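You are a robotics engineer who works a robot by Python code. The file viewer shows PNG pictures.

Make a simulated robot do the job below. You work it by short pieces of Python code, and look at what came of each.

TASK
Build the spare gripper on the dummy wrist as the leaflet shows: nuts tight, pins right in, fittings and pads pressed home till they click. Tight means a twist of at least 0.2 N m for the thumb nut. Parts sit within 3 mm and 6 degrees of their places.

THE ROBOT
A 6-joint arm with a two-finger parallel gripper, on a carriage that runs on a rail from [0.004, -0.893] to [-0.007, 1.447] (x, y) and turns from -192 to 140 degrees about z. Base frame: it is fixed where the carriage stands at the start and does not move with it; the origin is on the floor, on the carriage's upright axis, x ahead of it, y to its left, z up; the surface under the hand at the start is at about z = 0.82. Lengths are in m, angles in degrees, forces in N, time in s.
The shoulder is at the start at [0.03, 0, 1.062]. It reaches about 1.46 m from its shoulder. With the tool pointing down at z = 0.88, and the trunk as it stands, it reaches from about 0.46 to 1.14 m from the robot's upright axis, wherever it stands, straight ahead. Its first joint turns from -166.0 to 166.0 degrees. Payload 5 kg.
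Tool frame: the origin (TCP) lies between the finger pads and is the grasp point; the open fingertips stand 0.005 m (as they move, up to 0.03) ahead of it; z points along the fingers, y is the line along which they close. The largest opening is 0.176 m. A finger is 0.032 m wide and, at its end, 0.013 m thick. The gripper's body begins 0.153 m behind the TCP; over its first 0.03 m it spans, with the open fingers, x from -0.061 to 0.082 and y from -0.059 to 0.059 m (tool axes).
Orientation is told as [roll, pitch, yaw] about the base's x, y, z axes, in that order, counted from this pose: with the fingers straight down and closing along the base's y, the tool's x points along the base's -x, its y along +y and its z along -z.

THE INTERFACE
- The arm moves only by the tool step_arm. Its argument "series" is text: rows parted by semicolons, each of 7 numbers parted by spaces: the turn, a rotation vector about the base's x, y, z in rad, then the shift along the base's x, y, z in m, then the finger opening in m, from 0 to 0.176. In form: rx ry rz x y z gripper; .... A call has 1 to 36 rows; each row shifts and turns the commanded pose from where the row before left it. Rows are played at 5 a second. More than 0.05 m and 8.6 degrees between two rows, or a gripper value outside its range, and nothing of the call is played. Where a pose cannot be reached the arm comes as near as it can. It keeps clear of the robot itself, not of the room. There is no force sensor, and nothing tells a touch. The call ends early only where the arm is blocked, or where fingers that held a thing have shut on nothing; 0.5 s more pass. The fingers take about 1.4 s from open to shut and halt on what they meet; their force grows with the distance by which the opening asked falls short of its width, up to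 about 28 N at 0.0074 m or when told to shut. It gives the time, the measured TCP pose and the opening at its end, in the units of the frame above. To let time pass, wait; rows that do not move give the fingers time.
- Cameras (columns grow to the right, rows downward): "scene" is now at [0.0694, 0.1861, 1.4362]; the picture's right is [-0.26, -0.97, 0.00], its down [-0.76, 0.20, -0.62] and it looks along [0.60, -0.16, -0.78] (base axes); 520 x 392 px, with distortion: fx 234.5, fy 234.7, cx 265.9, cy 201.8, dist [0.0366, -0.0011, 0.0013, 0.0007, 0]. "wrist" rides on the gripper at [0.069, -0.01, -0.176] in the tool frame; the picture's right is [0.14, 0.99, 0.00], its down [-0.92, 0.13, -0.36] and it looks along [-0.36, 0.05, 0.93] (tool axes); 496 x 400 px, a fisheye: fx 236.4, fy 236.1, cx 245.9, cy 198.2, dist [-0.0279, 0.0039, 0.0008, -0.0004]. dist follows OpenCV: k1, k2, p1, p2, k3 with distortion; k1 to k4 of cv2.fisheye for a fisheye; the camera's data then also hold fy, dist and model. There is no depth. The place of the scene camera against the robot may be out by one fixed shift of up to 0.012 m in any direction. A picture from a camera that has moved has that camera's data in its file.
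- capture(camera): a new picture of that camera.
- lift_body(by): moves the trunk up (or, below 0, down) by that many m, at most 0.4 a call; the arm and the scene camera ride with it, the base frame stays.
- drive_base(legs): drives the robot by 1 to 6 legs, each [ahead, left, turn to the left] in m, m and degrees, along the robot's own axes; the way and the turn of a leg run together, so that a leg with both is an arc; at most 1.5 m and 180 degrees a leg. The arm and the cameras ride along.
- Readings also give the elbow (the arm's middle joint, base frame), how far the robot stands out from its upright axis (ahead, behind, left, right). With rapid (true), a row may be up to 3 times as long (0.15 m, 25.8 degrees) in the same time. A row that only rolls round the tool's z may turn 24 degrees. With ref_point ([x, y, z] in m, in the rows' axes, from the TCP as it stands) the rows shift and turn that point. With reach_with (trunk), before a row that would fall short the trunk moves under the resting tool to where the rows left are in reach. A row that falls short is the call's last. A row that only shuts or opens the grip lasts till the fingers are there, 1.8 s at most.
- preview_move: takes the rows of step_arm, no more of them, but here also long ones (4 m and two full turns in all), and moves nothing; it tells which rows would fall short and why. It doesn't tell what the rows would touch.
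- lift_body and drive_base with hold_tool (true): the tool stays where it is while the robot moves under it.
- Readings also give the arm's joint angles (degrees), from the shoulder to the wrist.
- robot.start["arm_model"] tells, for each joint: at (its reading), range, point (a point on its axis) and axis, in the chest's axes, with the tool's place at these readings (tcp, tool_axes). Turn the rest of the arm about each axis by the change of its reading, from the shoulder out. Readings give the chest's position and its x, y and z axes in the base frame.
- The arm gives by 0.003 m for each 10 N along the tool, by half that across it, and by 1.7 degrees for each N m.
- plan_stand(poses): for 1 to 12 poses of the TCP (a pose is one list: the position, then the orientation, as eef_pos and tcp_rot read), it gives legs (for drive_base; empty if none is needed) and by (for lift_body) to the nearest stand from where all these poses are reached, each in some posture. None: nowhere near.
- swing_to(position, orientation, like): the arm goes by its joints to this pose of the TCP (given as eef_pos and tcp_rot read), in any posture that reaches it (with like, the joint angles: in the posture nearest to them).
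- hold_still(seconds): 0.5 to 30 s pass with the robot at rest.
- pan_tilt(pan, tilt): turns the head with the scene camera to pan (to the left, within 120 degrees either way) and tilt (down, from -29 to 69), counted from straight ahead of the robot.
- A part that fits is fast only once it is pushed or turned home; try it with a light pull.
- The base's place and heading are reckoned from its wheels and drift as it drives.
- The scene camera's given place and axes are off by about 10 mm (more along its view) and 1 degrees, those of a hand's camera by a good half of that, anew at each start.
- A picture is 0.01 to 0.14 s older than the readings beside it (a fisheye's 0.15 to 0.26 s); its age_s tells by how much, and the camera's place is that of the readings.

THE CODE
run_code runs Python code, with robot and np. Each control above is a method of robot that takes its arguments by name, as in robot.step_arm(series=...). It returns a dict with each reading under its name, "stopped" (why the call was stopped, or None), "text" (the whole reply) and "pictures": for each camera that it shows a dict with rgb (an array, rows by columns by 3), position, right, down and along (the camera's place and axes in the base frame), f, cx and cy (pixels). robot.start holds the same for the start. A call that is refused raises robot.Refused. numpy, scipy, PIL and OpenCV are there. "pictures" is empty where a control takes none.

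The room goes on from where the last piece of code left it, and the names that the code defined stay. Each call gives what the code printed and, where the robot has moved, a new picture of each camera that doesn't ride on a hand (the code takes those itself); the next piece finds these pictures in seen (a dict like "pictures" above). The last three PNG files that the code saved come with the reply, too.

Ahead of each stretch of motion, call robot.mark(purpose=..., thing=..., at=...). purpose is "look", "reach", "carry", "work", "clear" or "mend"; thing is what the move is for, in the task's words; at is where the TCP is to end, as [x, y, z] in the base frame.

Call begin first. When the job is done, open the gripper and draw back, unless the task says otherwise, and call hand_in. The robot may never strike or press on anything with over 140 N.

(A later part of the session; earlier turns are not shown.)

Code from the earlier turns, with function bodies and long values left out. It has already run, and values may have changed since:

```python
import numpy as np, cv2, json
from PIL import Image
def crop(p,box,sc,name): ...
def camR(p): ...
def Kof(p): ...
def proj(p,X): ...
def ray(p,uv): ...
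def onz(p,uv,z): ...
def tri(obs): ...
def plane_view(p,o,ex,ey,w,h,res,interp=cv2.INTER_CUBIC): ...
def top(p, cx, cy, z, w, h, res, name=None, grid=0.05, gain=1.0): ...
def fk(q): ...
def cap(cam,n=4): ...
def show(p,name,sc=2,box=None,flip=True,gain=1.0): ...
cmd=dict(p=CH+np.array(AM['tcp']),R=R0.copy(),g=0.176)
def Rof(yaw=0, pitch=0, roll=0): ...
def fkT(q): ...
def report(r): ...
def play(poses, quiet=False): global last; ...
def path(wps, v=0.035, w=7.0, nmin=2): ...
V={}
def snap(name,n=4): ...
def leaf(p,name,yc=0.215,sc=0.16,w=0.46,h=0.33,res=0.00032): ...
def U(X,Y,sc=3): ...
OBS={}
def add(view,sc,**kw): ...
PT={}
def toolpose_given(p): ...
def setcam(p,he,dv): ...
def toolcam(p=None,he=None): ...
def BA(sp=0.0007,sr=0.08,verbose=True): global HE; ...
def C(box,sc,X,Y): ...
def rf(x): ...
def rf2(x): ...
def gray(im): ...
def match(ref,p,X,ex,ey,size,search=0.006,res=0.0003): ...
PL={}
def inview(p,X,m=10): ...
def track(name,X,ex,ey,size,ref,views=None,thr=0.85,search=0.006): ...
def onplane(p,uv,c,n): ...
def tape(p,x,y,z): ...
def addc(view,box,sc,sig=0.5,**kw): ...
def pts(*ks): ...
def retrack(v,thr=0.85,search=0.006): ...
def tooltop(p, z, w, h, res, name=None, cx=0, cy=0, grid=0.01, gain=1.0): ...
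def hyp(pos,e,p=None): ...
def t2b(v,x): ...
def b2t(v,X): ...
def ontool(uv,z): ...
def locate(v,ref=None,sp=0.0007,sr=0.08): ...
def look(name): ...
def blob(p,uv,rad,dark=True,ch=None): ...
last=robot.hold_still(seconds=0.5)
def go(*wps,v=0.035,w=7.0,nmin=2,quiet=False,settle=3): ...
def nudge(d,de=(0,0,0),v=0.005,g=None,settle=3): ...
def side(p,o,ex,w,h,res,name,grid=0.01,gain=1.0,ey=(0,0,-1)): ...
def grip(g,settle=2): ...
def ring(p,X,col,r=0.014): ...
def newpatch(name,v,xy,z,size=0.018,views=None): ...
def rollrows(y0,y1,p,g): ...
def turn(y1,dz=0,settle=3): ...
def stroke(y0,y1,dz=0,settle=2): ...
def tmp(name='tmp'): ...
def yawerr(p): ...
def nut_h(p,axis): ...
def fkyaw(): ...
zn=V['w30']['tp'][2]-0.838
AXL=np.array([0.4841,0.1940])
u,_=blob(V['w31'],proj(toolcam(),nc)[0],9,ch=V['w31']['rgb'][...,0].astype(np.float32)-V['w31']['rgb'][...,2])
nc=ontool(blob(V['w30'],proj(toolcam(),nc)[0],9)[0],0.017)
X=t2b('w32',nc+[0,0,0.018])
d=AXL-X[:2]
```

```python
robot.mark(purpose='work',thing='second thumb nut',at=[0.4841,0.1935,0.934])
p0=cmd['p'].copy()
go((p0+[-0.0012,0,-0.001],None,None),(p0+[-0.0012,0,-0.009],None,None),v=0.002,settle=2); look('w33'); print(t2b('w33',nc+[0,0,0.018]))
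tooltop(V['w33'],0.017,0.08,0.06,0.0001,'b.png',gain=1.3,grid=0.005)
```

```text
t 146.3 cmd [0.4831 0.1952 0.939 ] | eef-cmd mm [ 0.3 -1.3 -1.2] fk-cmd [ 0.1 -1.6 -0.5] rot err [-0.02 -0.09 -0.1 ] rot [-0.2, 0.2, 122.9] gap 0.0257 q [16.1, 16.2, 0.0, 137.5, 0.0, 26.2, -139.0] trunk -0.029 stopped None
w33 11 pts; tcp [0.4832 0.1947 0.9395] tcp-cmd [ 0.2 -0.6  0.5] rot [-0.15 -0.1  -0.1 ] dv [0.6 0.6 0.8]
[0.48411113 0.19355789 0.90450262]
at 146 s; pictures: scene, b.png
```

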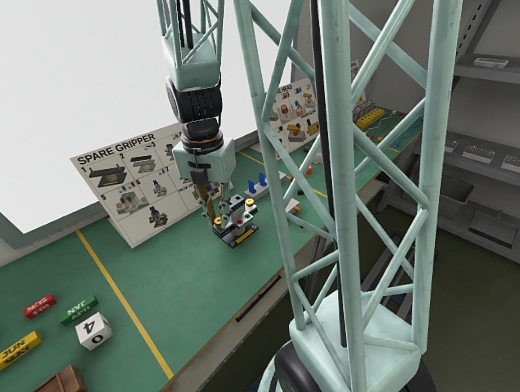

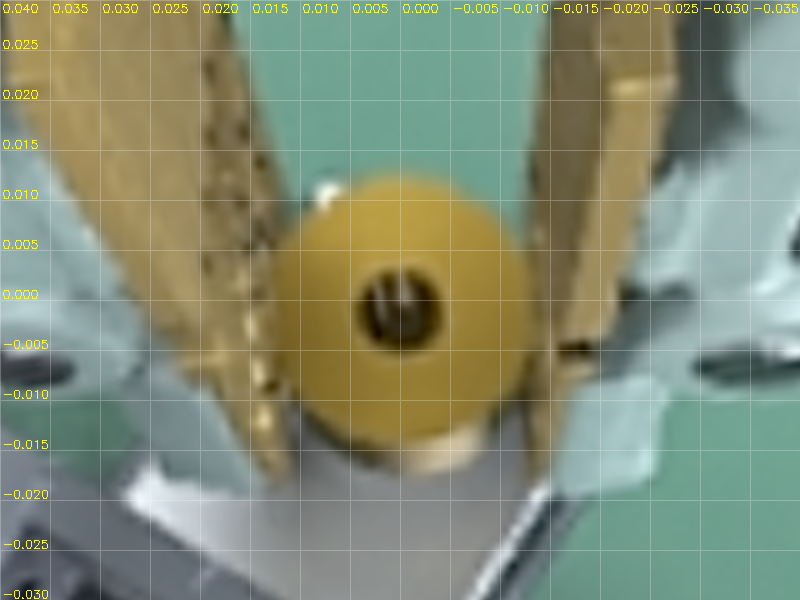

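```python
c0=np.r_[AXL+[-0.0001,0.0004],0.9345]
go((c0-Rof(123)@[nc[0],nc[1],0],None,None),v=0.002,settle=0)
go((c0-Rof(90)@[nc[0],nc[1],0],90,None),(c0-Rof(57)@[nc[0],nc[1],0],57,None),w=8,settle=2); p=tmp(); print(nut_h(p,AXL))
def stroke(y0,y1,at=None,settle=2,quiet=False):
    p=cmd['p'].copy(); P=[(p,cmd['R'],0.034)]
    if at is not None: p=np.array(at); P.append((p,cmd['R'],0.034))
    P+=rollrows(cmd['e'][0],y0,p,0.034)+[(p,Rof(y0),0.015)]+rollrows(y0,y1,p,0.015); cmd['e']=np.array([y1,0,0.])
    return play(P+[P[-1]]*settle,quiet)
NS=1
for i in range(5):
    stroke(123,57,c0+[0,0,-0.0005] if i==0 else None,settle=2 if i in(0,4) else 0); NS+=1
    if i in(0,4): p=tmp(); print(NS,nut_h(p,AXL))
tooltop(p,0.017,0.08,0.06,0.0001,'b.png',gain=1.3,grid=0.005); show(p,'a.png',3)
```

```text
t 147.3 cmd [0.4832 0.1954 0.9345] | eef-cmd mm [ 0.6 -1.1  1.4] fk-cmd [-0.7 -1.   0.6] rot err [-0.04  0.02 -0.01] rot [-0.1, 0.2, 122.9] gap 0.0257 q [16.0, 16.5, 0.0, 137.7, -0.1, 25.8, -138.9] trunk -0.029 stopped None
t 149.8 cmd [0.4846 0.1956 0.9345] | eef-cmd mm [ 0.7 -2.1  0.5] fk-cmd [ 0.5 -1.   1.1] rot err [-0.24 -0.24 -0.14] rot [-0.2, 0.1, 56.8] gap 0.0257 q [15.8, 16.5, 0.0, 137.6, -0.4, 25.6, -72.3] trunk -0.029 stopped None
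tmp 17 pts; tcp [0.4846 0.1954 0.9365] tcp-cmd [-0.  -0.1  2. ] rot [-0.46  0.14 -0.01] dv [1.4 0.3 0.6]
(np.float64(0.9197), array([-0.1,  0.1]))
t 153.8 cmd [0.484  0.1944 0.934 ] | eef-cmd mm [-1.5 -1.1 -0.5] fk-cmd [-0.6 -1.6 -0.5] rot err [-0.15 -0.06 -0.23] rot [-0.1, 0.0, 56.7] gap 0.0261 q [16.1, 16.7, 0.0, 137.7, -0.3, 25.5, -72.6] trunk -0.029 stopped None
tmp 17 pts; tcp [0.4836 0.1937 0.9347] tcp-cmd [-0.4 -0.7  0.7] rot [-0.09  0.15  0.03] dv [0.1 0.3 0.6]
2 (np.float64(0.9202), array([-0.,  0.]))
t 157.6 cmd [0.484  0.1944 0.934 ] | eef-cmd mm [ 0.8 -0.2 -0.5] fk-cmd [-0.3 -1.  -0.1] rot err [-0.29  0.08 -0.27] rot [-0.1, 0.3, 56.8] gap 0.0261 q [15.9, 16.7, 0.0, 137.6, -0.7, 25.7, -72.0] trunk -0.029 stopped None
t 161.4 cmd [0.484  0.1944 0.934 ] | eef-cmd mm [1.  0.5 0.5] fk-cmd [ 0.8 -0.6  1.2] rot err [-0.06 -0.08 -0.11] rot [0.1, 0.0, 56.9] gap 0.0269 q [16.0, 16.6, 0.0, 137.5, -0.1, 25.8, -72.8] trunk -0.029 stopped None
t 165.1 cmd [0.484  0.1944 0.934 ] | eef-cmd mm [ 0.3  0.7 -0.7] fk-cmd [ 1.1 -0.3 -0.1] rot err [ 0.12 -0.24 -0.06] rot [-0.2, -0.2, 56.8] gap 0.0269 q [16.1, 16.7, 0.0, 137.6, 0.4, 25.5, -73.4] trunk -0.029 stopped None
t 168.7 cmd [0.484  0.1944 0.934 ] | eef-cmd mm [-0.   0.3 -0.9] fk-cmd [ 1.1 -0.4 -0.1] rot err [ 0.24 -0.28 -0.13] rot [-0.1, -0.3, 56.8] gap 0.0269 q [16.2, 16.7, 0.0, 137.6, 0.7, 25.5, -73.7] trunk -0.029 stopped None
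tmp 17 pts; tcp [0.4844 0.1952 0.9346] tcp-cmd [0.4 0.8 0.6] rot [-0.27 -0.17 -0.13] dv [0.3 1.1 1.3]
6 (np.float64(0.9184), array([-0.,  0.]))
at 169 s; pictures: scene, b.png, a.png
```

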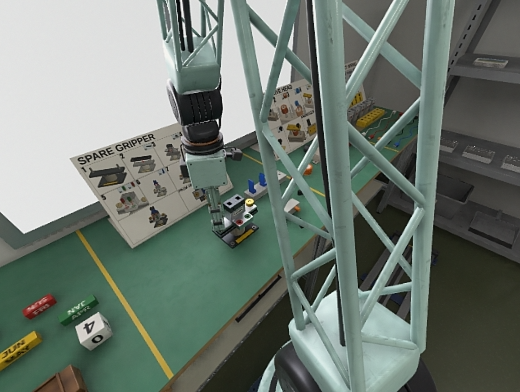

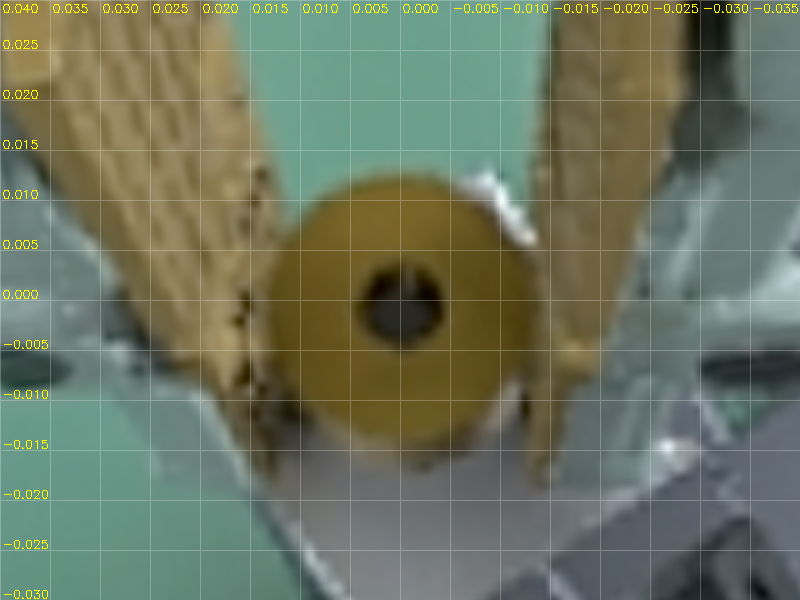

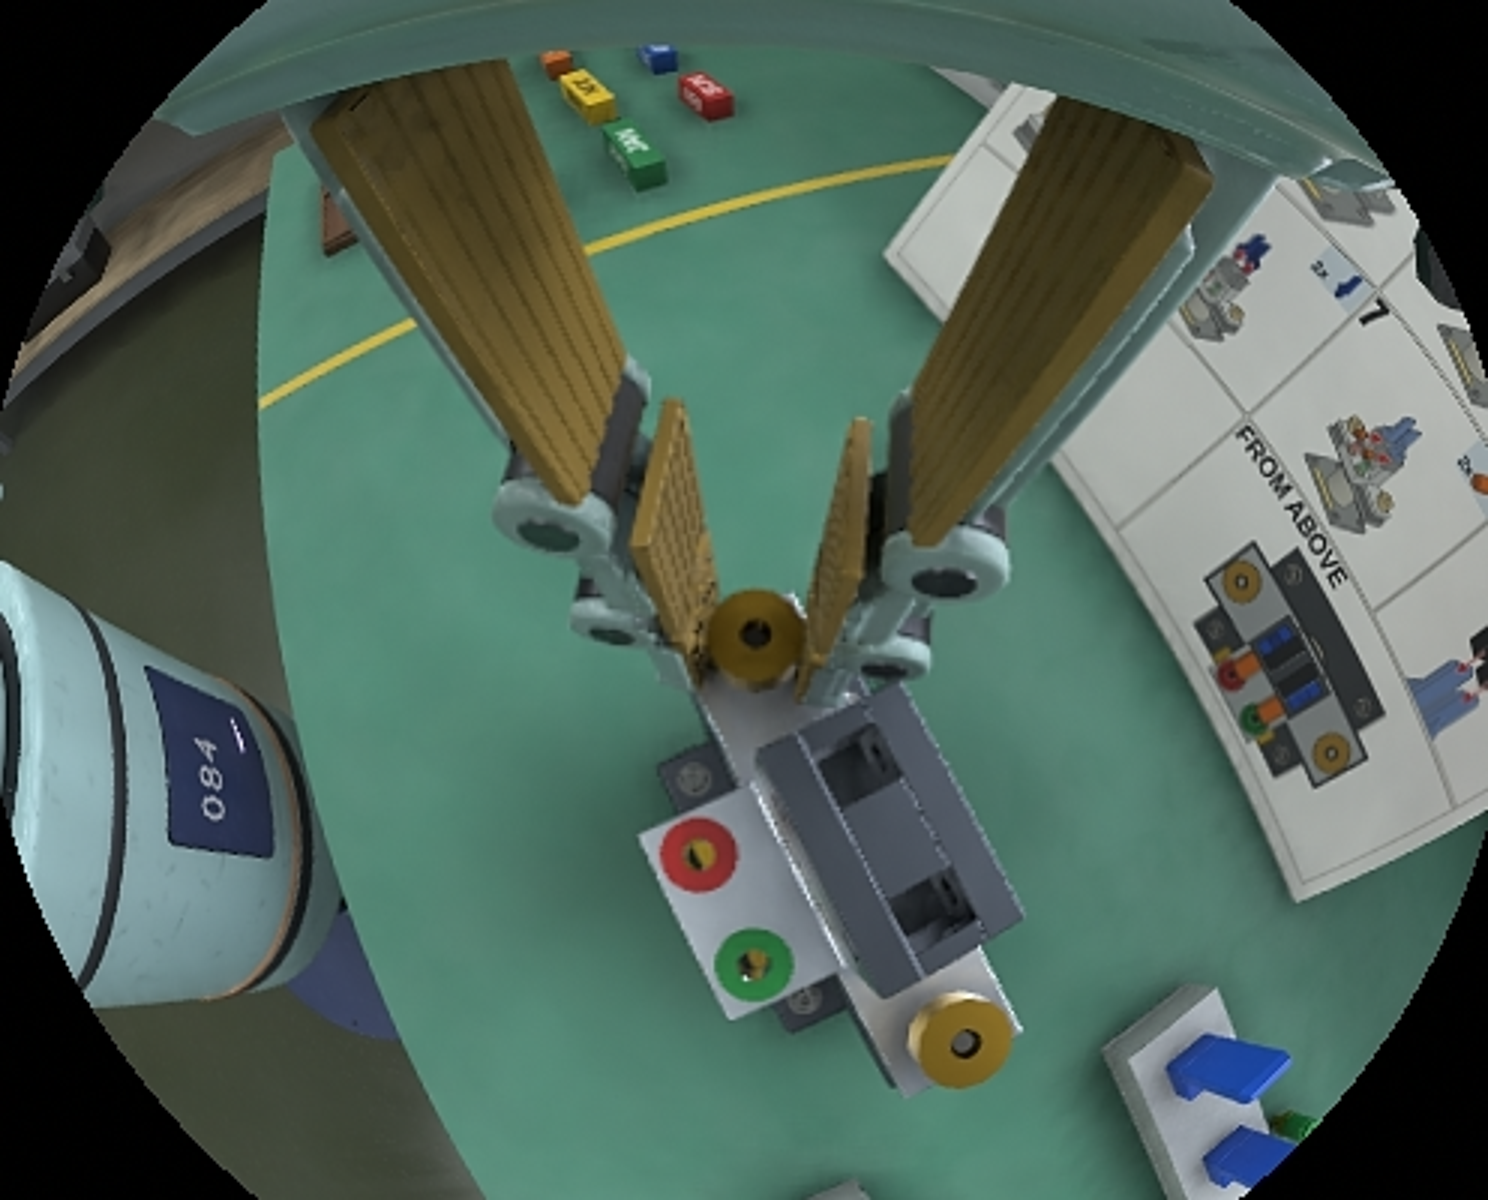

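```python
look('w34')
while NS<15:
    stroke(123,57,settle=0,quiet=True); NS+=1
grip(0.034,0)
while NS<20:
    p_=cmd['p'].copy()
    P=rollrows(cmd['e'][0],123,p_,0.034)+[(p_,Rof(123),0.0)]+[(p_,Rof(y),0.0) for y in(113,95,78,66,60,57.5,56.3,55.5,55,55,55)]; cmd['e']=np.array([55.,0,0]); play(P,True); NS+=1
    pa=tmp(); grip(0.034,1); pb=tmp(); tq=(yawerr(pa)-yawerr(pb))/1.7; print(NS,'torque %.2f'%tq,nut_h(pa,AXL),nut_h(pb,AXL))
    if tq>0.26: break
tooltop(pb,0.017,0.08,0.06,0.0001,'b.png',gain=1.3,grid=0.005)
```

```text
w34 17 pts; tcp [0.4844 0.1952 0.9346] tcp-cmd [0.4 0.8 0.6] rot [-0.27 -0.17 -0.13] dv [0.3 1.1 1.3]
t 203.3 cmd [0.484  0.1944 0.934 ] | eef-cmd mm [-1.7  1.5 -0.7] fk-cmd [-1.  -0.5 -0.9] rot err [ 0.1   0.18 -0.09] rot [0.2, 0.1, 56.9] gap 0.0341 q [16.1, 16.8, 0.0, 137.6, 0.1, 25.8, -73.1] trunk -0.029 stopped None
tmp 15 pts; tcp [0.4842 0.1945 0.9343] tcp-cmd [0.2 0.1 0.3] rot [0.09 0.09 0.04] dv [ 0.3 -0.3  0.9]
t 209.3 cmd [0.484  0.1944 0.934 ] | eef-cmd mm [ 0.2 -1.5 -0.1] fk-cmd [-0.5 -1.5 -0.1] rot err [ 0.17 -0.05  0.04] rot [0.1, -0.1, 55.0] gap 0.034 q [16.3, 16.7, 0.0, 137.6, 0.4, 25.7, -71.7] trunk -0.029 stopped None
tmp 15 pts; tcp [0.4841 0.1942 0.9359] tcp-cmd [ 0.1 -0.2  1.9] rot [ 0.16 -0.07  0.08] dv [0.1 0.  2. ]
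16 torque -0.02 (np.float64(0.9166), array([-0.1,  0. ])) (np.float64(0.9161), array([-0.2,  0.1]))
tmp 15 pts; tcp [0.4842 0.1949 0.9348] tcp-cmd [0.2 0.5 0.8] rot [ 0.09 -0.12  0.49] dv [ 1.2 -0.5  1.3]
t 214.3 cmd [0.484  0.1944 0.934 ] | eef-cmd mm [-1.1 -0.6 -1.7] fk-cmd [-1.4 -0.  -0.6] rot err [-0.09 -0.18  0.29] rot [-0.3, -0.1, 55.2] gap 0.0333 q [16.0, 16.6, 0.0, 137.9, -0.1, 25.3, -71.2] trunk -0.029 stopped None
tmp 15 pts; tcp [0.4833 0.1956 0.9347] tcp-cmd [-0.7  1.2  0.7] rot [-0.1  -0.07  0.2 ] dv [0.4 0.3 0.3]
17 torque 0.17 (np.float64(0.917), array([-0.2,  0.1])) (np.float64(0.9164), array([ 0., -0.]))
tmp 15 pts; tcp [0.4841 0.1945 0.9351] tcp-cmd [0.1 0.1 1.1] rot [0.1  0.05 0.25] dv [0.1 0.5 0.1]
t 220.4 cmd [0.484  0.1944 0.934 ] | eef-cmd mm [-0.  -1.1  0.6] fk-cmd [ 0.5 -1.2  0.7] rot err [ 0.07 -0.23  0.33] rot [0.0, -0.2, 55.2] gap 0.0335 q [16.2, 16.6, 0.0, 137.6, 0.3, 25.6, -71.8] trunk -0.029 stopped None
tmp 15 pts; tcp [0.484  0.1943 0.9364] tcp-cmd [ 0.  -0.1  2.4] rot [ 0.13 -0.1   0.24] dv [1.  0.3 1.2]
18 torque 0.00 (np.float64(0.9171), array([-0.1,  0.1])) (np.float64(0.9158), array([-0.1,  0.1]))
tmp 15 pts; tcp [0.4844 0.1948 0.9349] tcp-cmd [0.4 0.4 0.9] rot [0.19 0.01 0.52] dv [0.1 0.7 0.4]
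t 225.5 cmd [0.484  0.1944 0.934 ] | eef-cmd mm [ 1.1 -1.  -0.5] fk-cmd [-0.8 -1.4 -1.4] rot err [ 0.05 -0.01  0.01] rot [0.0, -0.1, 54.9] gap 0.0335 q [16.2, 16.8, 0.0, 137.7, 0.1, 25.5, -71.3] trunk -0.029 stopped None
tmp 15 pts; tcp [0.4835 0.1942 0.9345] tcp-cmd [-0.5 -0.2  0.5] rot [ 0.12  0.02 -0.  ] dv [0.2 1.  0.9]
19 torque 0.31 (np.float64(0.9175), array([-0.1,  0.1])) (np.float64(0.9171), array([-0.1,  0. ]))
at 226 s; pictures: scene, b.png
```

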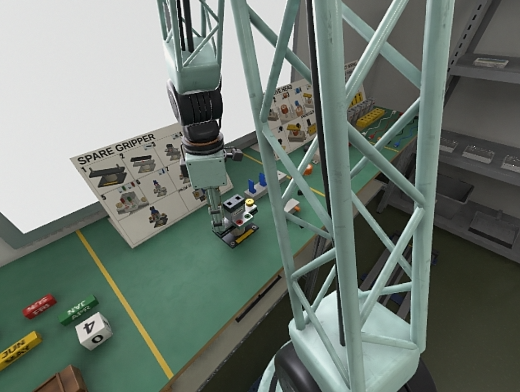

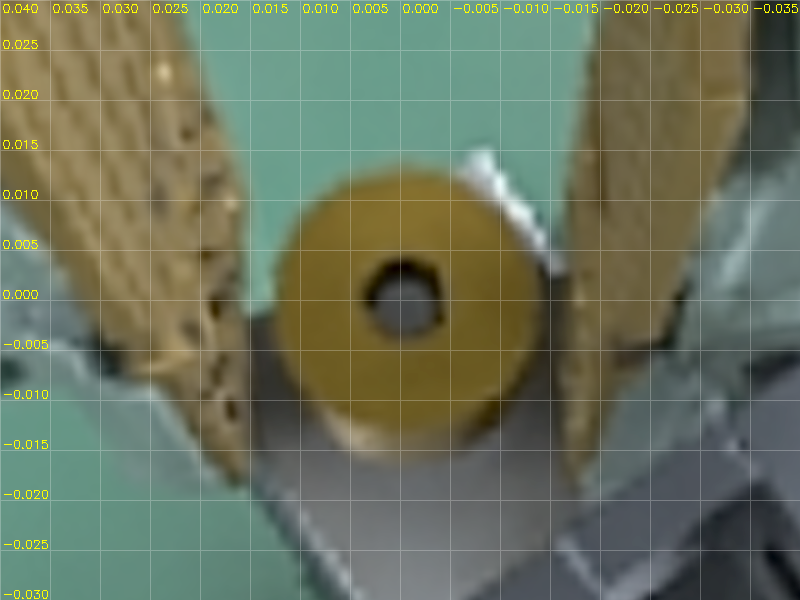

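```python
add('w34',3,gp2=(755,965),rp2=(699,855),scNL=(692,778),lBL=(883,255),lBR=(1299,903),rkFL=(1216,987))
for v in('w34',):
    for k,c in(('gp2','g'),('rp2','r')):
        Y,sz=ring(V[v],PT[k],c,0.0115); OBS[k][v]=(proj(V[v],Y)[0],0.2); print(Y,sz)
BA(verbose=1); pts('gp2','rp2','rkFL','gtop','rtop')
robot.mark(purpose='reach',thing='green fitting',at=[0.6206,-0.1243,0.869])
go(([0.484,0.196,0.96],60,0.034),([0.49,0.19,1.005],58,None),([0.55,0.05,1.01],28,0.03),([0.6208,-0.120,0.95],0,None),([0.621,-0.1243,0.893],0,None),v=0.042)
look('w35'); print(b2t('w35',PT['gtop']))
show(V['w35'],'a.png',3); tooltop(V['w35'],V['w35']['tp'][2]-0.852,0.08,0.08,0.0001,'b.png',gain=1.3,grid=0.005)
```

```text
[0.4447133  0.11273021 0.9082642 ] [20.29686279 20.33904419]
[0.44434972 0.14697188 0.90875862] [20.12428589 20.34997559]
HE mm [-5.5   2.38  8.92] deg [-0.33 -0.13  0.27] sd [0.33 0.25 1.14] [0.06 0.07 0.07]
w34 23 med px 0.06 dv [0.1 0.9 0.5] [-0.44 -0.07  0.14] tcp-cmd [ 0.2  0.5 -0.1] [-0.19 -0.35 -0.1 ]
gp2 [0.4447 0.1127 0.9086] 4 max px 0.40
rp2 [0.4443 0.1467 0.909 ] 4 max px 0.40
rkFL [ 0.6004 -0.0102  0.8452] 4 max px 0.73
gtop [ 0.6206 -0.1243  0.8524] 7 max px 0.23
rtop [ 0.5182 -0.2102  0.8516] 6 max px 0.35
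t 229.2 cmd [ 0.621  -0.1243  0.893 ] | eef-cmd mm [ 2.3  1.1 -0.2] fk-cmd [ 1.8 -0.5  1.3] rot err [0.06 0.08 0.  ] rot [0.1, 0.1, 0.0] gap 0.0297 q [37.1, 35.6, 0.0, 105.3, 0.0, 39.2, -37.1] trunk -0.029 stopped None
w35 13 pts; tcp [ 0.6226 -0.1235  0.8939] tcp-cmd [1.6 0.8 0.9] rot [0.1  0.11 0.02] dv [-0.1  0.   0.1]
[ 0.001924   -0.00079673  0.04149541]
at 229 s; pictures: scene, a.png, b.png
```

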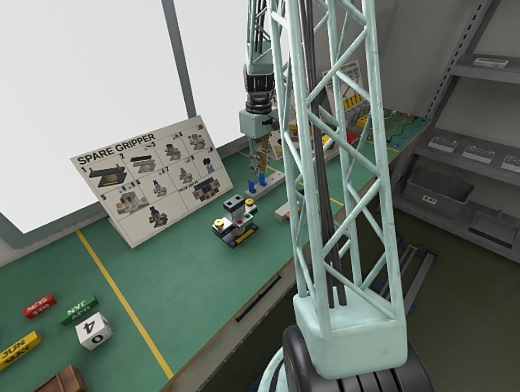

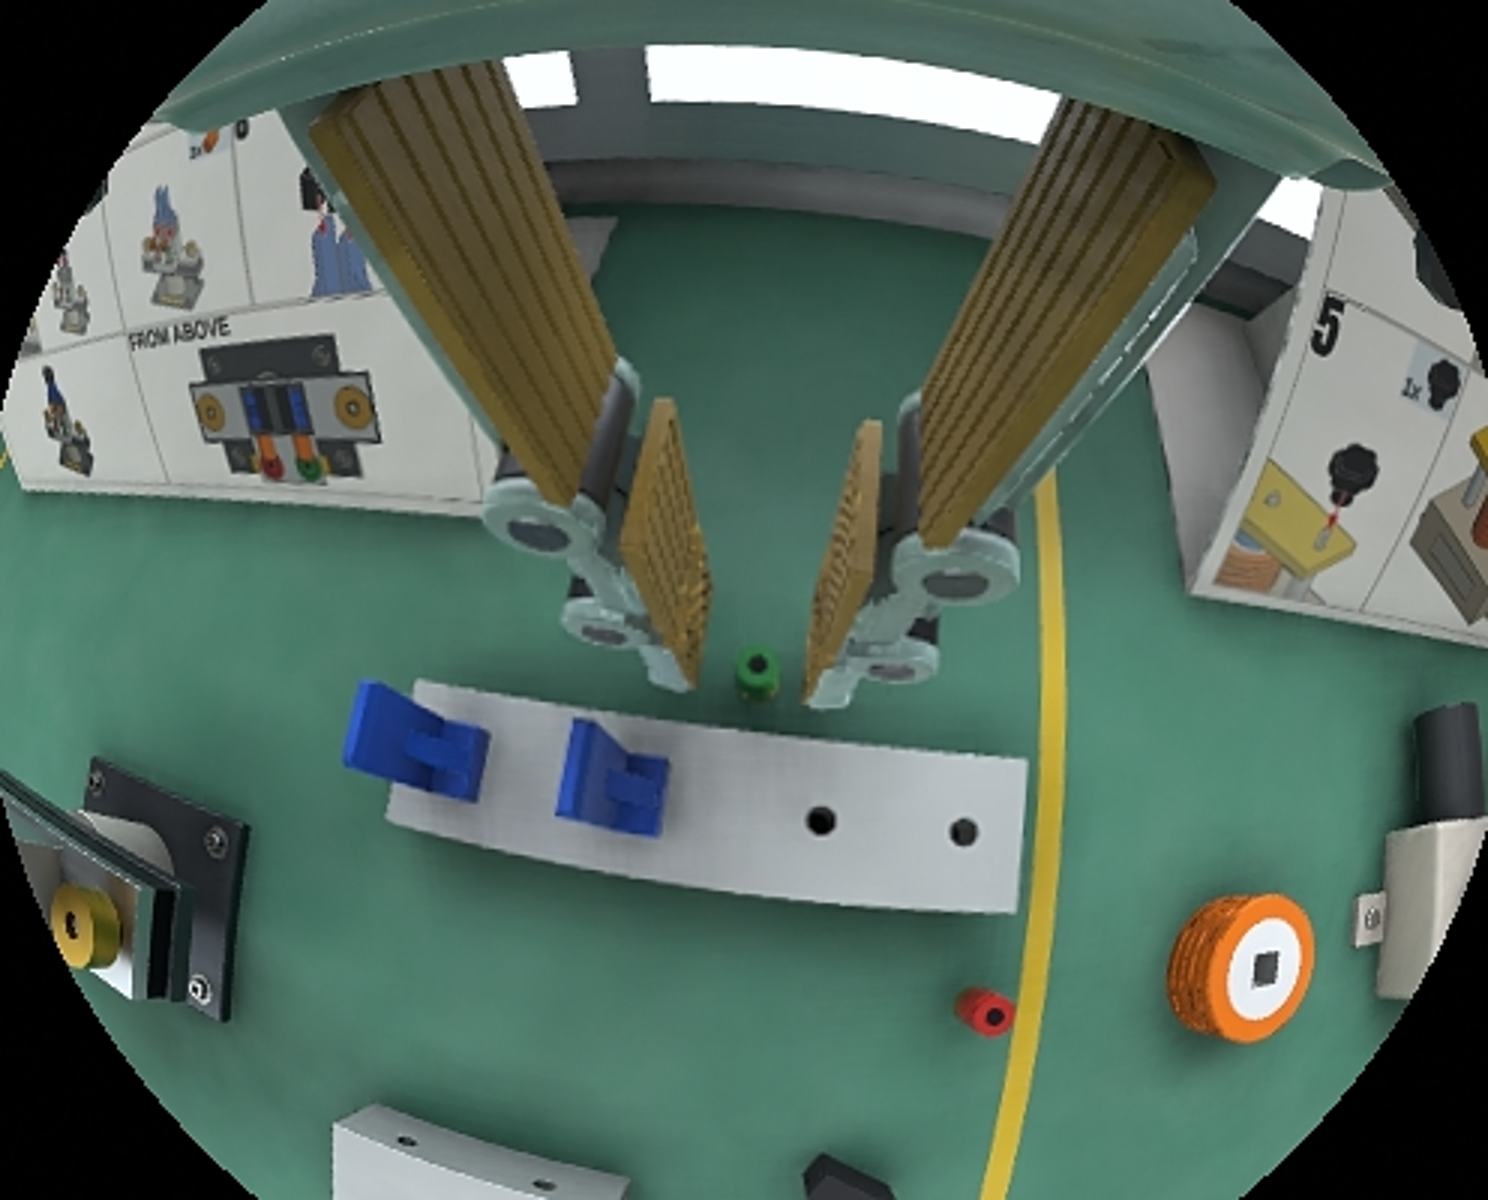

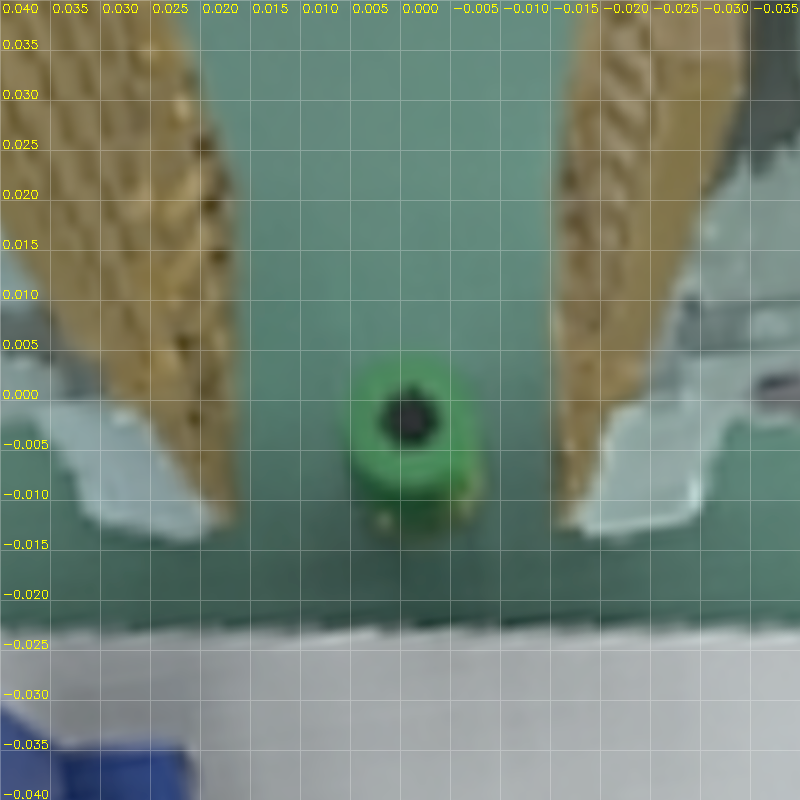

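```python
add('w35',3,gtop=(758,664),rtop=(995,1017),rh3=(821,821),rh4=(964,832),rkFL=(416,679),scFR=(216,842)); BA(verbose=1)
nudge([-0.0012,-0.0008,-0.0255],v=0.012,g=0.022,settle=0)
grip(0.0,1); look('w36')
zf=V['w36']['tp'][2]-PT['gtop'][2]
def fit_center(p,z): 
    u,_=blob(p,proj(toolcam(),[0,0,z])[0],6.5,ch=p['rgb'].max(2).astype(np.float32)-p['rgb'].min(2)); return ontool(u,z)
fc=fit_center(V['w36'],zf); print(fc)
tooltop(V['w36'],zf,0.06,0.05,0.0001,'b.png',gain=1.3,grid=0.005)
assert 0.011<last['finger_gap']<0.016
robot.mark(purpose='carry',thing='green fitting',at=[0.4447,0.1127,0.946])
go(([0.6198,-0.122,0.93],None,None),([0.60,-0.085,0.98],None,None),([0.46,0.08,0.99],None,None),([0.445,0.112,0.972],None,None),v=0.04)
look('w37'); fc=fit_center(V['w37'],zf); print(fc,t2b('w37',fc+[0,0,0.032]))
show(V['w37'],'a.png',3); tooltop(V['w37'],V['w37']['tp'][2]-0.9086,0.08,0.08,0.0001,'c.png',gain=1.3,grid=0.005)
```

```text
HE mm [-5.48  2.36  8.88] deg [-0.33 -0.13  0.27] sd [0.32 0.24 1.13] [0.06 0.07 0.07]
w35 19 med px 0.07 dv [-0.1  0.1 -0. ] [ 0.08 -0.07  0.07] tcp-cmd [1.6 0.8 0.8] [0.1  0.09 0.02]
t 230.4 cmd [ 0.6198 -0.1251  0.8675] | eef-cmd mm [ 0.9 -0.1  0.2] fk-cmd [ 0.7 -1.3  0.1] rot err [0.12 0.16 0.  ] rot [0.1, 0.2, 0.0] gap 0.0219 q [37.3, 37.3, 0.0, 106.1, 0.0, 36.8, -37.3] trunk -0.029 stopped None
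t 231.3 cmd [ 0.6198 -0.1251  0.8675] | eef-cmd mm [0.8 0.  0.4] fk-cmd [ 0.7 -1.3  0.1] rot err [0.12 0.16 0.  ] rot [0.1, 0.2, 0.0] gap 0.0137 q [37.3, 37.3, 0.0, 106.1, 0.0, 36.8, -37.3] trunk -0.029 stopped None
w36 11 pts; tcp [ 0.621  -0.1251  0.8679] tcp-cmd [ 1.2 -0.   0.4] rot [0.17 0.25 0.04] dv [ 0.1  0.2 -0.5]
[ 0.00020974 -0.00031975  0.01559499]
t 234.5 cmd [0.445 0.112 0.972] | eef-cmd mm [ 0.7 -0.5  0.2] fk-cmd [ 0.4 -1.5  1.1] rot err [0.14 0.27 0.1 ] rot [0.1, 0.2, 0.1] gap 0.0137 q [27.2, 12.9, 0.0, 135.9, 0.0, 31.5, -27.3] trunk -0.029 stopped None
w37 16 pts; tcp [0.4463 0.1127 0.9745] tcp-cmd [1.3 0.7 2.5] rot [0.12 0.43 0.12] dv [ 1.2 -0.6  0.2]
[ 0.00028467 -0.00037102  0.01559499] [0.44565684 0.11243494 0.9268889 ]
at 234 s; pictures: scene, b.png, a.png, c.png
```

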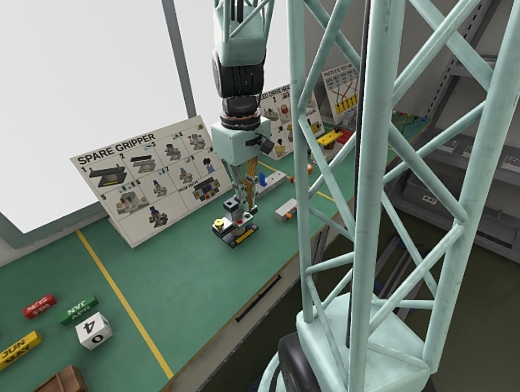

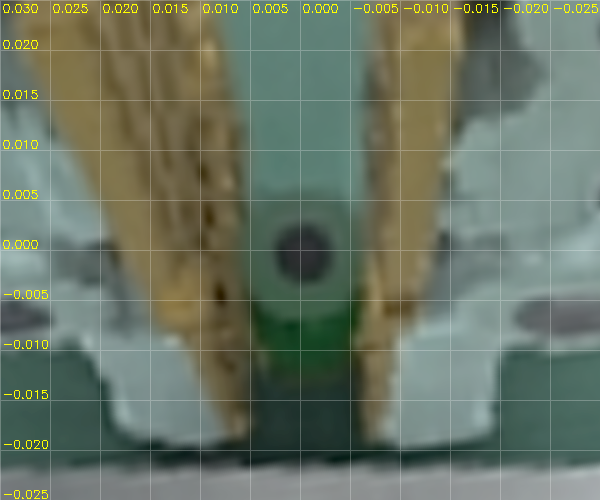

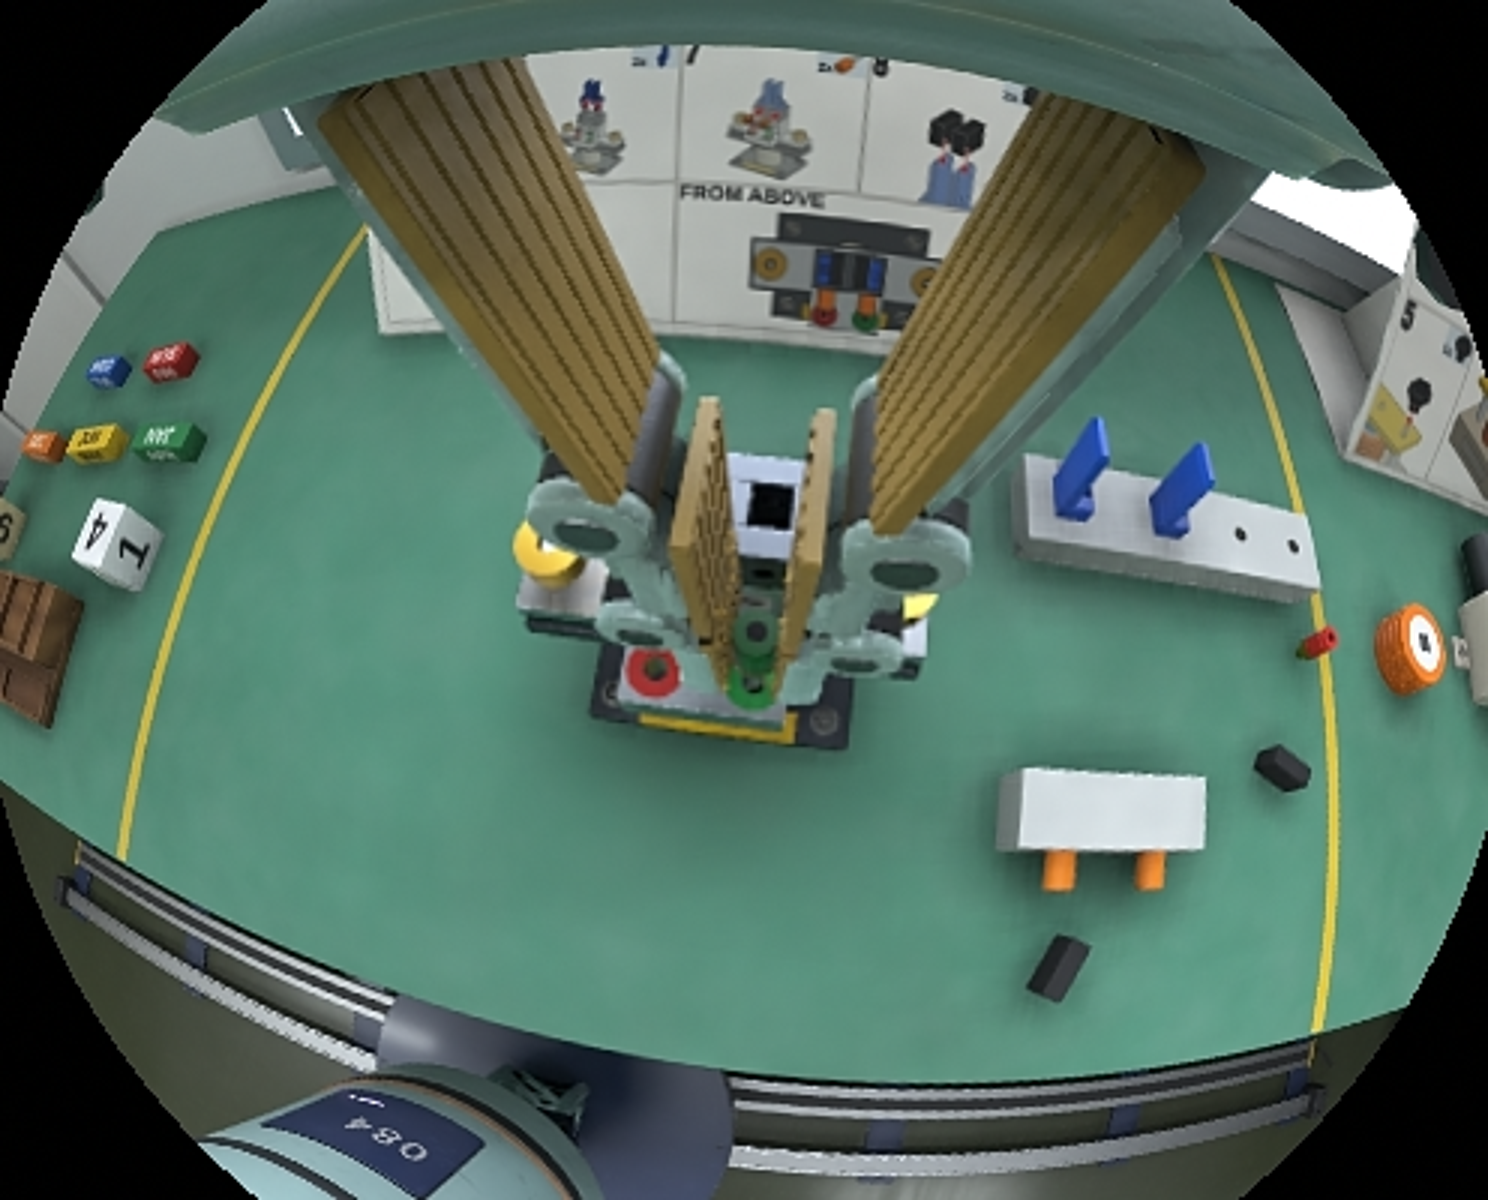

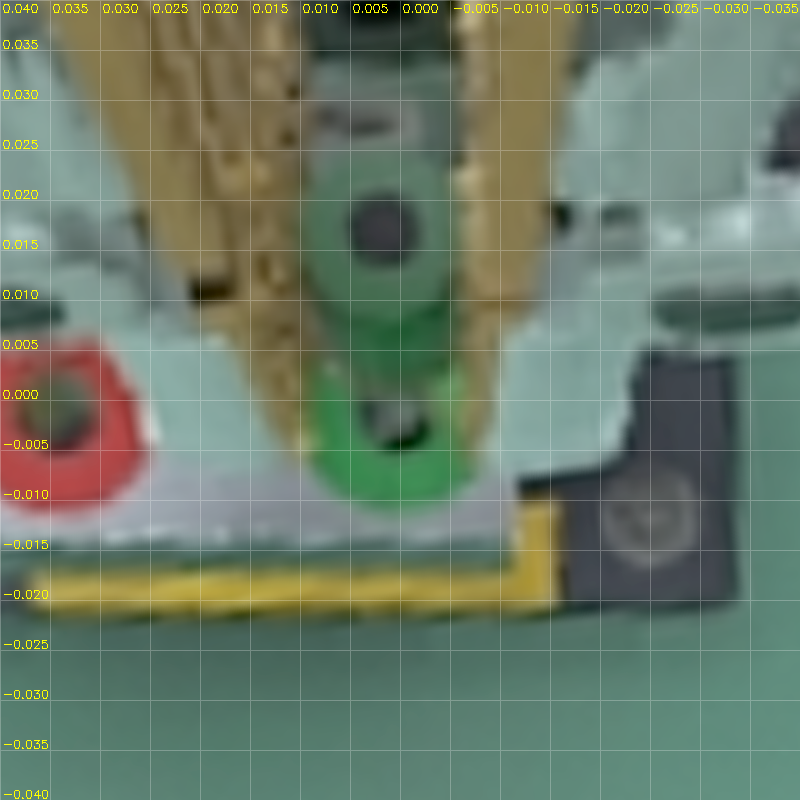

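```python
add('w37',3,rp2=(654,669),scNR=(824,720),rh3=(1241,534),rh4=(1294,546),rtop=(1329,637),lBL=(381,334),pbNL=(1018,851),pbNR=(1205,849))
OBS['gp2t'].pop('w37',None); PL.pop('gp2t'); BA(verbose=1)
newpatch('scNRt','w37',(824,720),0.829,0.018,['w36']); newpatch('rp2t','w37',(654,669),0.909,0.012,['w36']); newpatch('pbNLt','w37',(1018,851),0.851,0.015,['w36'])
GP=np.array([0.4447,0.1127]); RP=np.array([0.4443,0.1468])
d=GP-t2b('w37',fc+[0,0,0.032])[:2]; print(d)
nudge([d[0],d[1],-0.0145],v=0.008); look('w38'); X=t2b('w38',fc+[0,0,0.032]); print(X,GP-X[:2])
tooltop(V['w38'],V['w38']['tp'][2]-0.9086,0.1,0.06,0.0001,'c.png',gain=1.3,grid=0.005)
```

```text
HE mm [-5.54  2.39  8.92] deg [-0.33 -0.12  0.27] sd [0.31 0.23 1.12] [0.06 0.07 0.07]
w37 24 med px 0.12 dv [ 1.  -0.7 -0.3] [-0.01  0.09  0.09] tcp-cmd [1.1 0.6 2. ] [0.11 0.3  0.14]
[-0.00084416  0.00037031]
t 235.9 cmd [0.4442 0.1124 0.9575] | eef-cmd mm [0.1 0.7 1.1] fk-cmd [-0.4 -0.2  1.2] rot err [-0.17 -0.02  0.07] rot [-0.2, -0.1, 0.0] gap 0.0137 q [27.0, 13.9, 0.0, 137.2, -0.3, 28.8, -26.8] trunk -0.029 stopped None
w38 18 pts; tcp [0.4448 0.1137 0.9605] tcp-cmd [0.6 1.3 3. ] rot [-0.2   0.03  0.01] dv [0.7 0.4 0.1]
[0.44445536 0.11314838 0.91287523] [ 0.00024464 -0.00044838]
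at 236 s; pictures: scene, c.png
```

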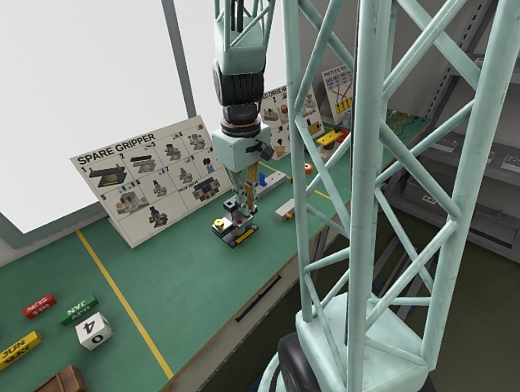

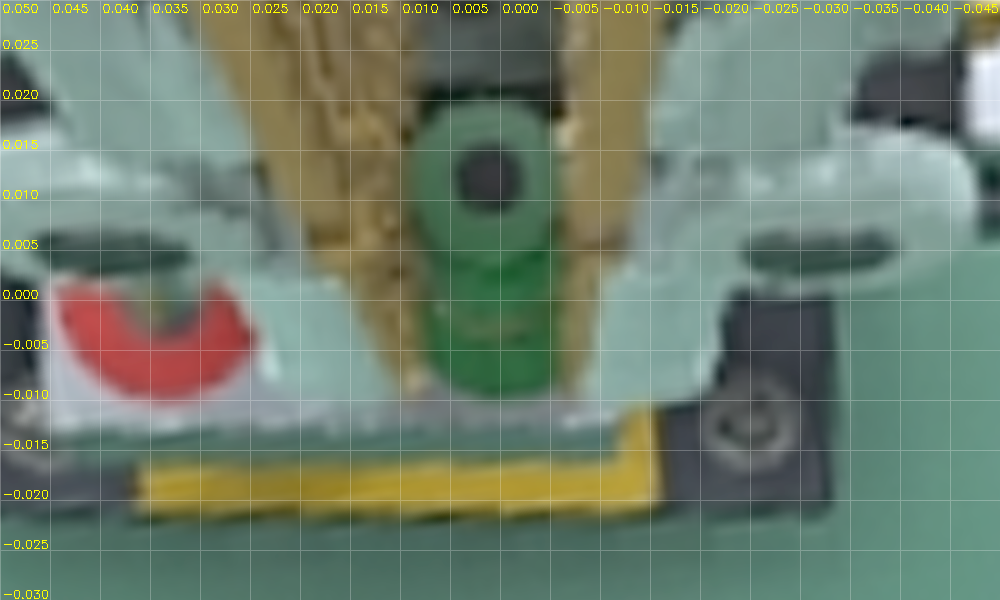

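```python
robot.mark(purpose='work',thing='green fitting',at=[0.4447,0.1127,0.944])
nudge([0.0002,-0.0004,-0.009],v=0.003,settle=2); p=tmp(); print(fit_center(p,zf))
ims=[tooltop(p,zf,0.05,0.05,0.0001,None,gain=1.3,grid=0.005)]
if p['tp'][2]-cmd['p'][2]<0.0045:
    nudge([0,0,-0.008],v=0.003,settle=2); p=tmp(); print(fit_center(p,zf)); ims.append(tooltop(p,zf,0.05,0.05,0.0001,None,gain=1.3,grid=0.005))
Image.fromarray(np.hstack(ims)).save('a.png')
side(V['w29'],[0.6206,-0.1243,0.838],[1,0,0],0.04,0.05,0.00006,'b.png',0.005,1.4)
```

```text
t 237.4 cmd [0.4444 0.112  0.9485] | eef-cmd mm [-0.6  1.   0.5] fk-cmd [ 0.6 -1.3  0.2] rot err [-0.21 -0.12 -0.03] rot [-0.2, -0.1, 0.0] gap 0.0137 q [27.1, 14.9, 0.0, 137.6, -0.3, 27.3, -26.8] trunk -0.029 stopped None
tmp 16 pts; tcp [0.445  0.1131 0.9499] tcp-cmd [0.6 1.1 1.4] rot [-0.21 -0.05 -0.  ] dv [1.1 0.3 1.2]
[ 0.00029687 -0.00034644  0.01559499]
t 238.9 cmd [0.4444 0.112  0.9405] | eef-cmd mm [2.5 0.4 6.5] fk-cmd [ 0.4 -0.3  5.7] rot err [ 0.03 -0.24  0.04] rot [0.1, -0.3, 0.1] gap 0.0137 q [27.2, 15.1, 0.0, 137.8, 0.3, 26.9, -27.5] trunk -0.029 stopped None
tmp 16 pts; tcp [0.4453 0.1135 0.948 ] tcp-cmd [0.9 1.6 7.5] rot [-0.03 -0.13  0.01] dv [ 0.5 -1.3 -0. ]
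[ 0.00021222 -0.00016447  0.01559499]
at 239 s; pictures: scene, a.png, b.png
```

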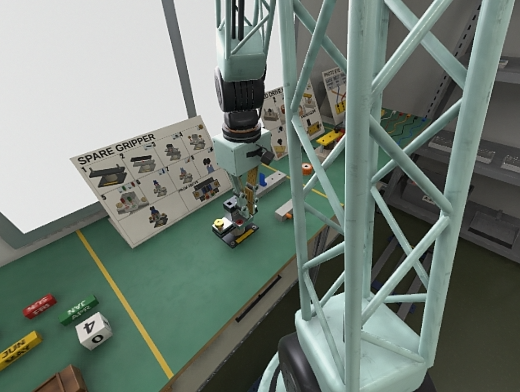

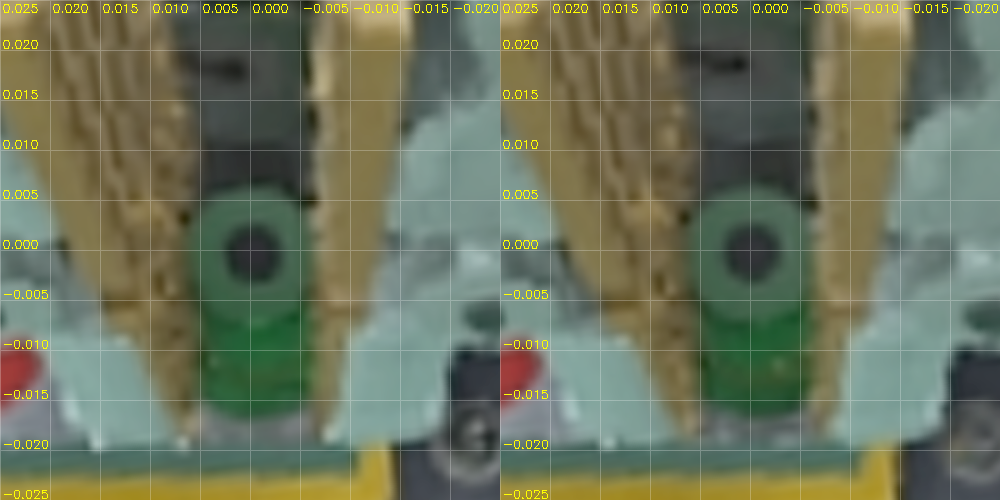

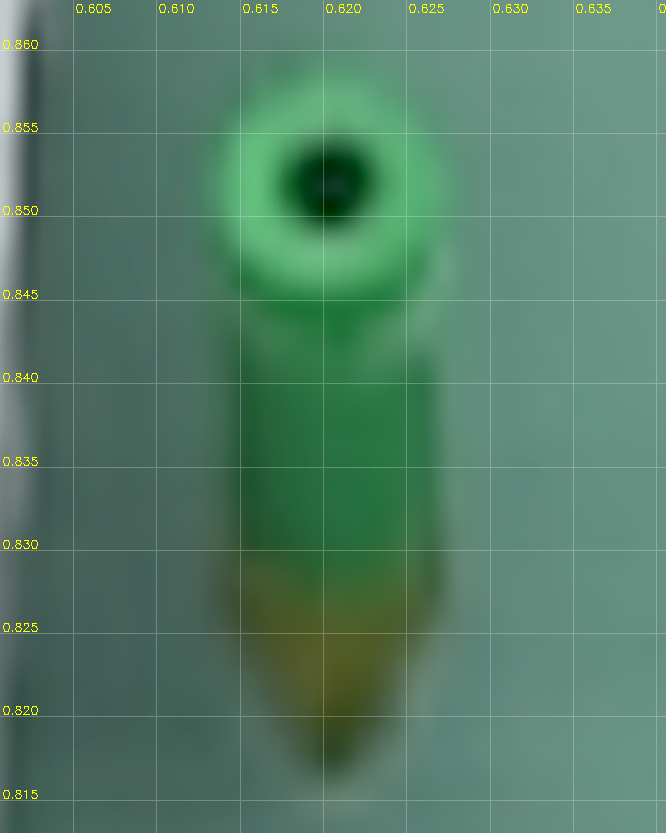

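```python
nudge([-0.0003,-0.0003,-0.004],v=0.002,settle=2); p=tmp(); print(fit_center(p,zf))
ims=[ims[-1],tooltop(p,zf,0.05,0.05,0.0001,None,gain=1.3,grid=0.005)]
Image.fromarray(np.hstack(ims)).save('a.png')
```

```text
t 240.2 cmd [0.4441 0.1117 0.9365] | eef-cmd mm [1.5 1.1 9. ] fk-cmd [ 1.2 -0.5  7.6] rot err [-0.06 -0.31  0.12] rot [0.1, -0.3, 0.1] gap 0.0137 q [27.2, 15.3, 0.0, 137.9, 0.2, 26.5, -27.5] trunk -0.029 stopped None
tmp 16 pts; tcp [0.4452 0.1134 0.9458] tcp-cmd [1.1 1.8 9.3] rot [-0.09 -0.16  0.02] dv [-0.6 -0.4  0.5]
[-6.39580318e-04 -7.29480641e-05  1.55949861e-02]
at 240 s; pictures: scene, a.png
```

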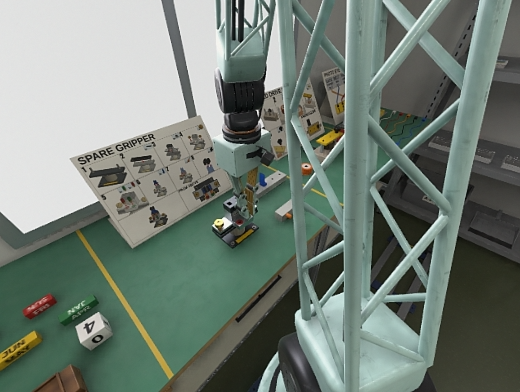

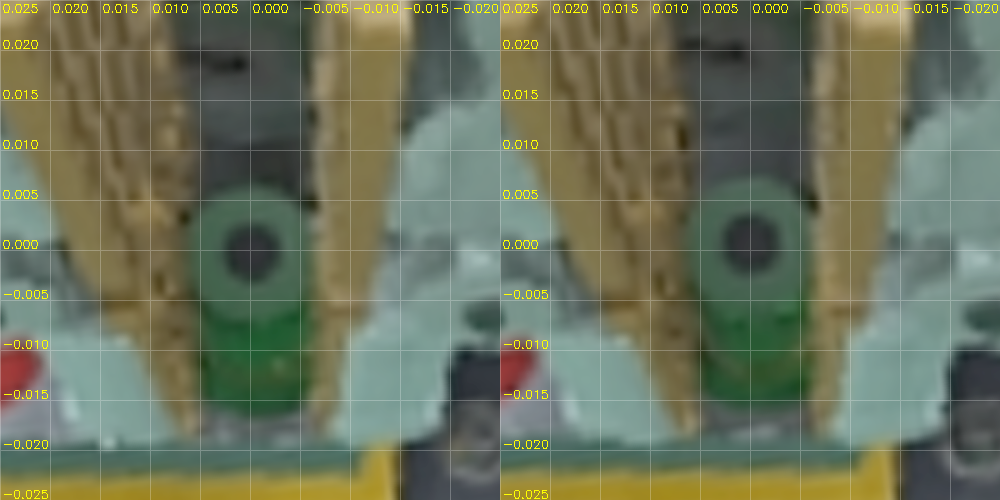

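```python
go(([0.4443,0.1119,0.9465],None,None),v=0.004,settle=2); p=tmp(); print(fit_center(p,zf))
```

```text
t 241.7 cmd [0.4443 0.1119 0.9465] | eef-cmd mm [ 1.3  1.  -1. ] fk-cmd [ 0.7 -0.  -2. ] rot err [-0.14 -0.38  0.11] rot [0.0, -0.3, 0.1] gap 0.0137 q [27.1, 15.2, 0.0, 138.0, 0.1, 26.4, -27.3] trunk -0.029 stopped None
tmp 16 pts; tcp [0.4452 0.1134 0.9458] tcp-cmd [ 0.9  1.5 -0.7] rot [-0.12 -0.18  0.02] dv [-0.5 -0.5  0.5]
[-5.79439221e-04 -5.83923921e-05  1.55949861e-02]
at 242 s; pictures: scene
```

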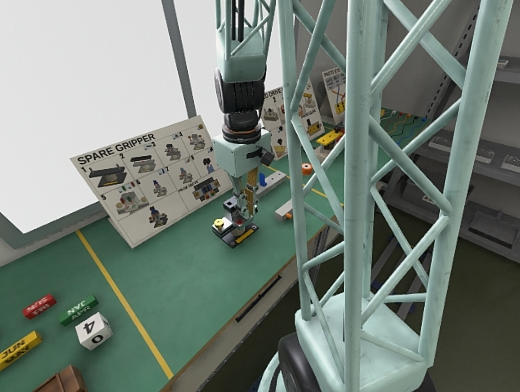

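```python
robot.mark(purpose='clear',thing='green fitting',at=[0.444,0.11,0.98])
play([(cmd['p']+[0,0,-0.002],cmd['R'],0.0),(cmd['p']+[0,0,-0.002],cmd['R'],0.022)],quiet=True)
robot.mark(purpose='reach',thing='red fitting',at=[0.5182,-0.2102,0.869])
go(([0.4435,0.110,0.975],None,0.024),([0.452,0.04,0.99],None,0.028),([0.512,-0.19,0.94],None,None),([0.5175,-0.2104,0.893],None,None),v=0.042)
look('w39'); x=b2t('w39',PT['rtop']); print(x)
u,_=blob(V['w39'],proj(toolcam(),x)[0],6,ch=V['w39']['rgb'].max(2).astype(np.float32)-V['w39']['rgb'].min(2)); xr=ontool(u,x[2]); print(xr)
show(V['w39'],'a.png',3); tooltop(V['w39'],x[2],0.08,0.08,0.0001,'b.png',gain=1.3,grid=0.005)
```

```text
t 245.5 cmd [ 0.5175 -0.2104  0.893 ] | eef-cmd mm [ 0.5 -2.3  1.4] fk-cmd [ 0.  -2.6 -0.7] rot err [0.08 0.07 0.  ] rot [0.0, 0.2, 0.1] gap 0.0281 q [47.7, 34.6, 0.0, 107.9, 0.0, 37.6, -47.7] trunk -0.029 stopped None
w39 12 pts; tcp [ 0.5179 -0.2117  0.894 ] tcp-cmd [ 0.4 -1.3  1. ] rot [ 0.03 -0.06  0.05] dv [-0.4 -0.3 -0. ]
[-9.35508193e-05  1.53226165e-03  4.24302970e-02]
[0.00013068 0.00162407 0.0424303 ]
at 246 s; pictures: scene, a.png, b.png
```

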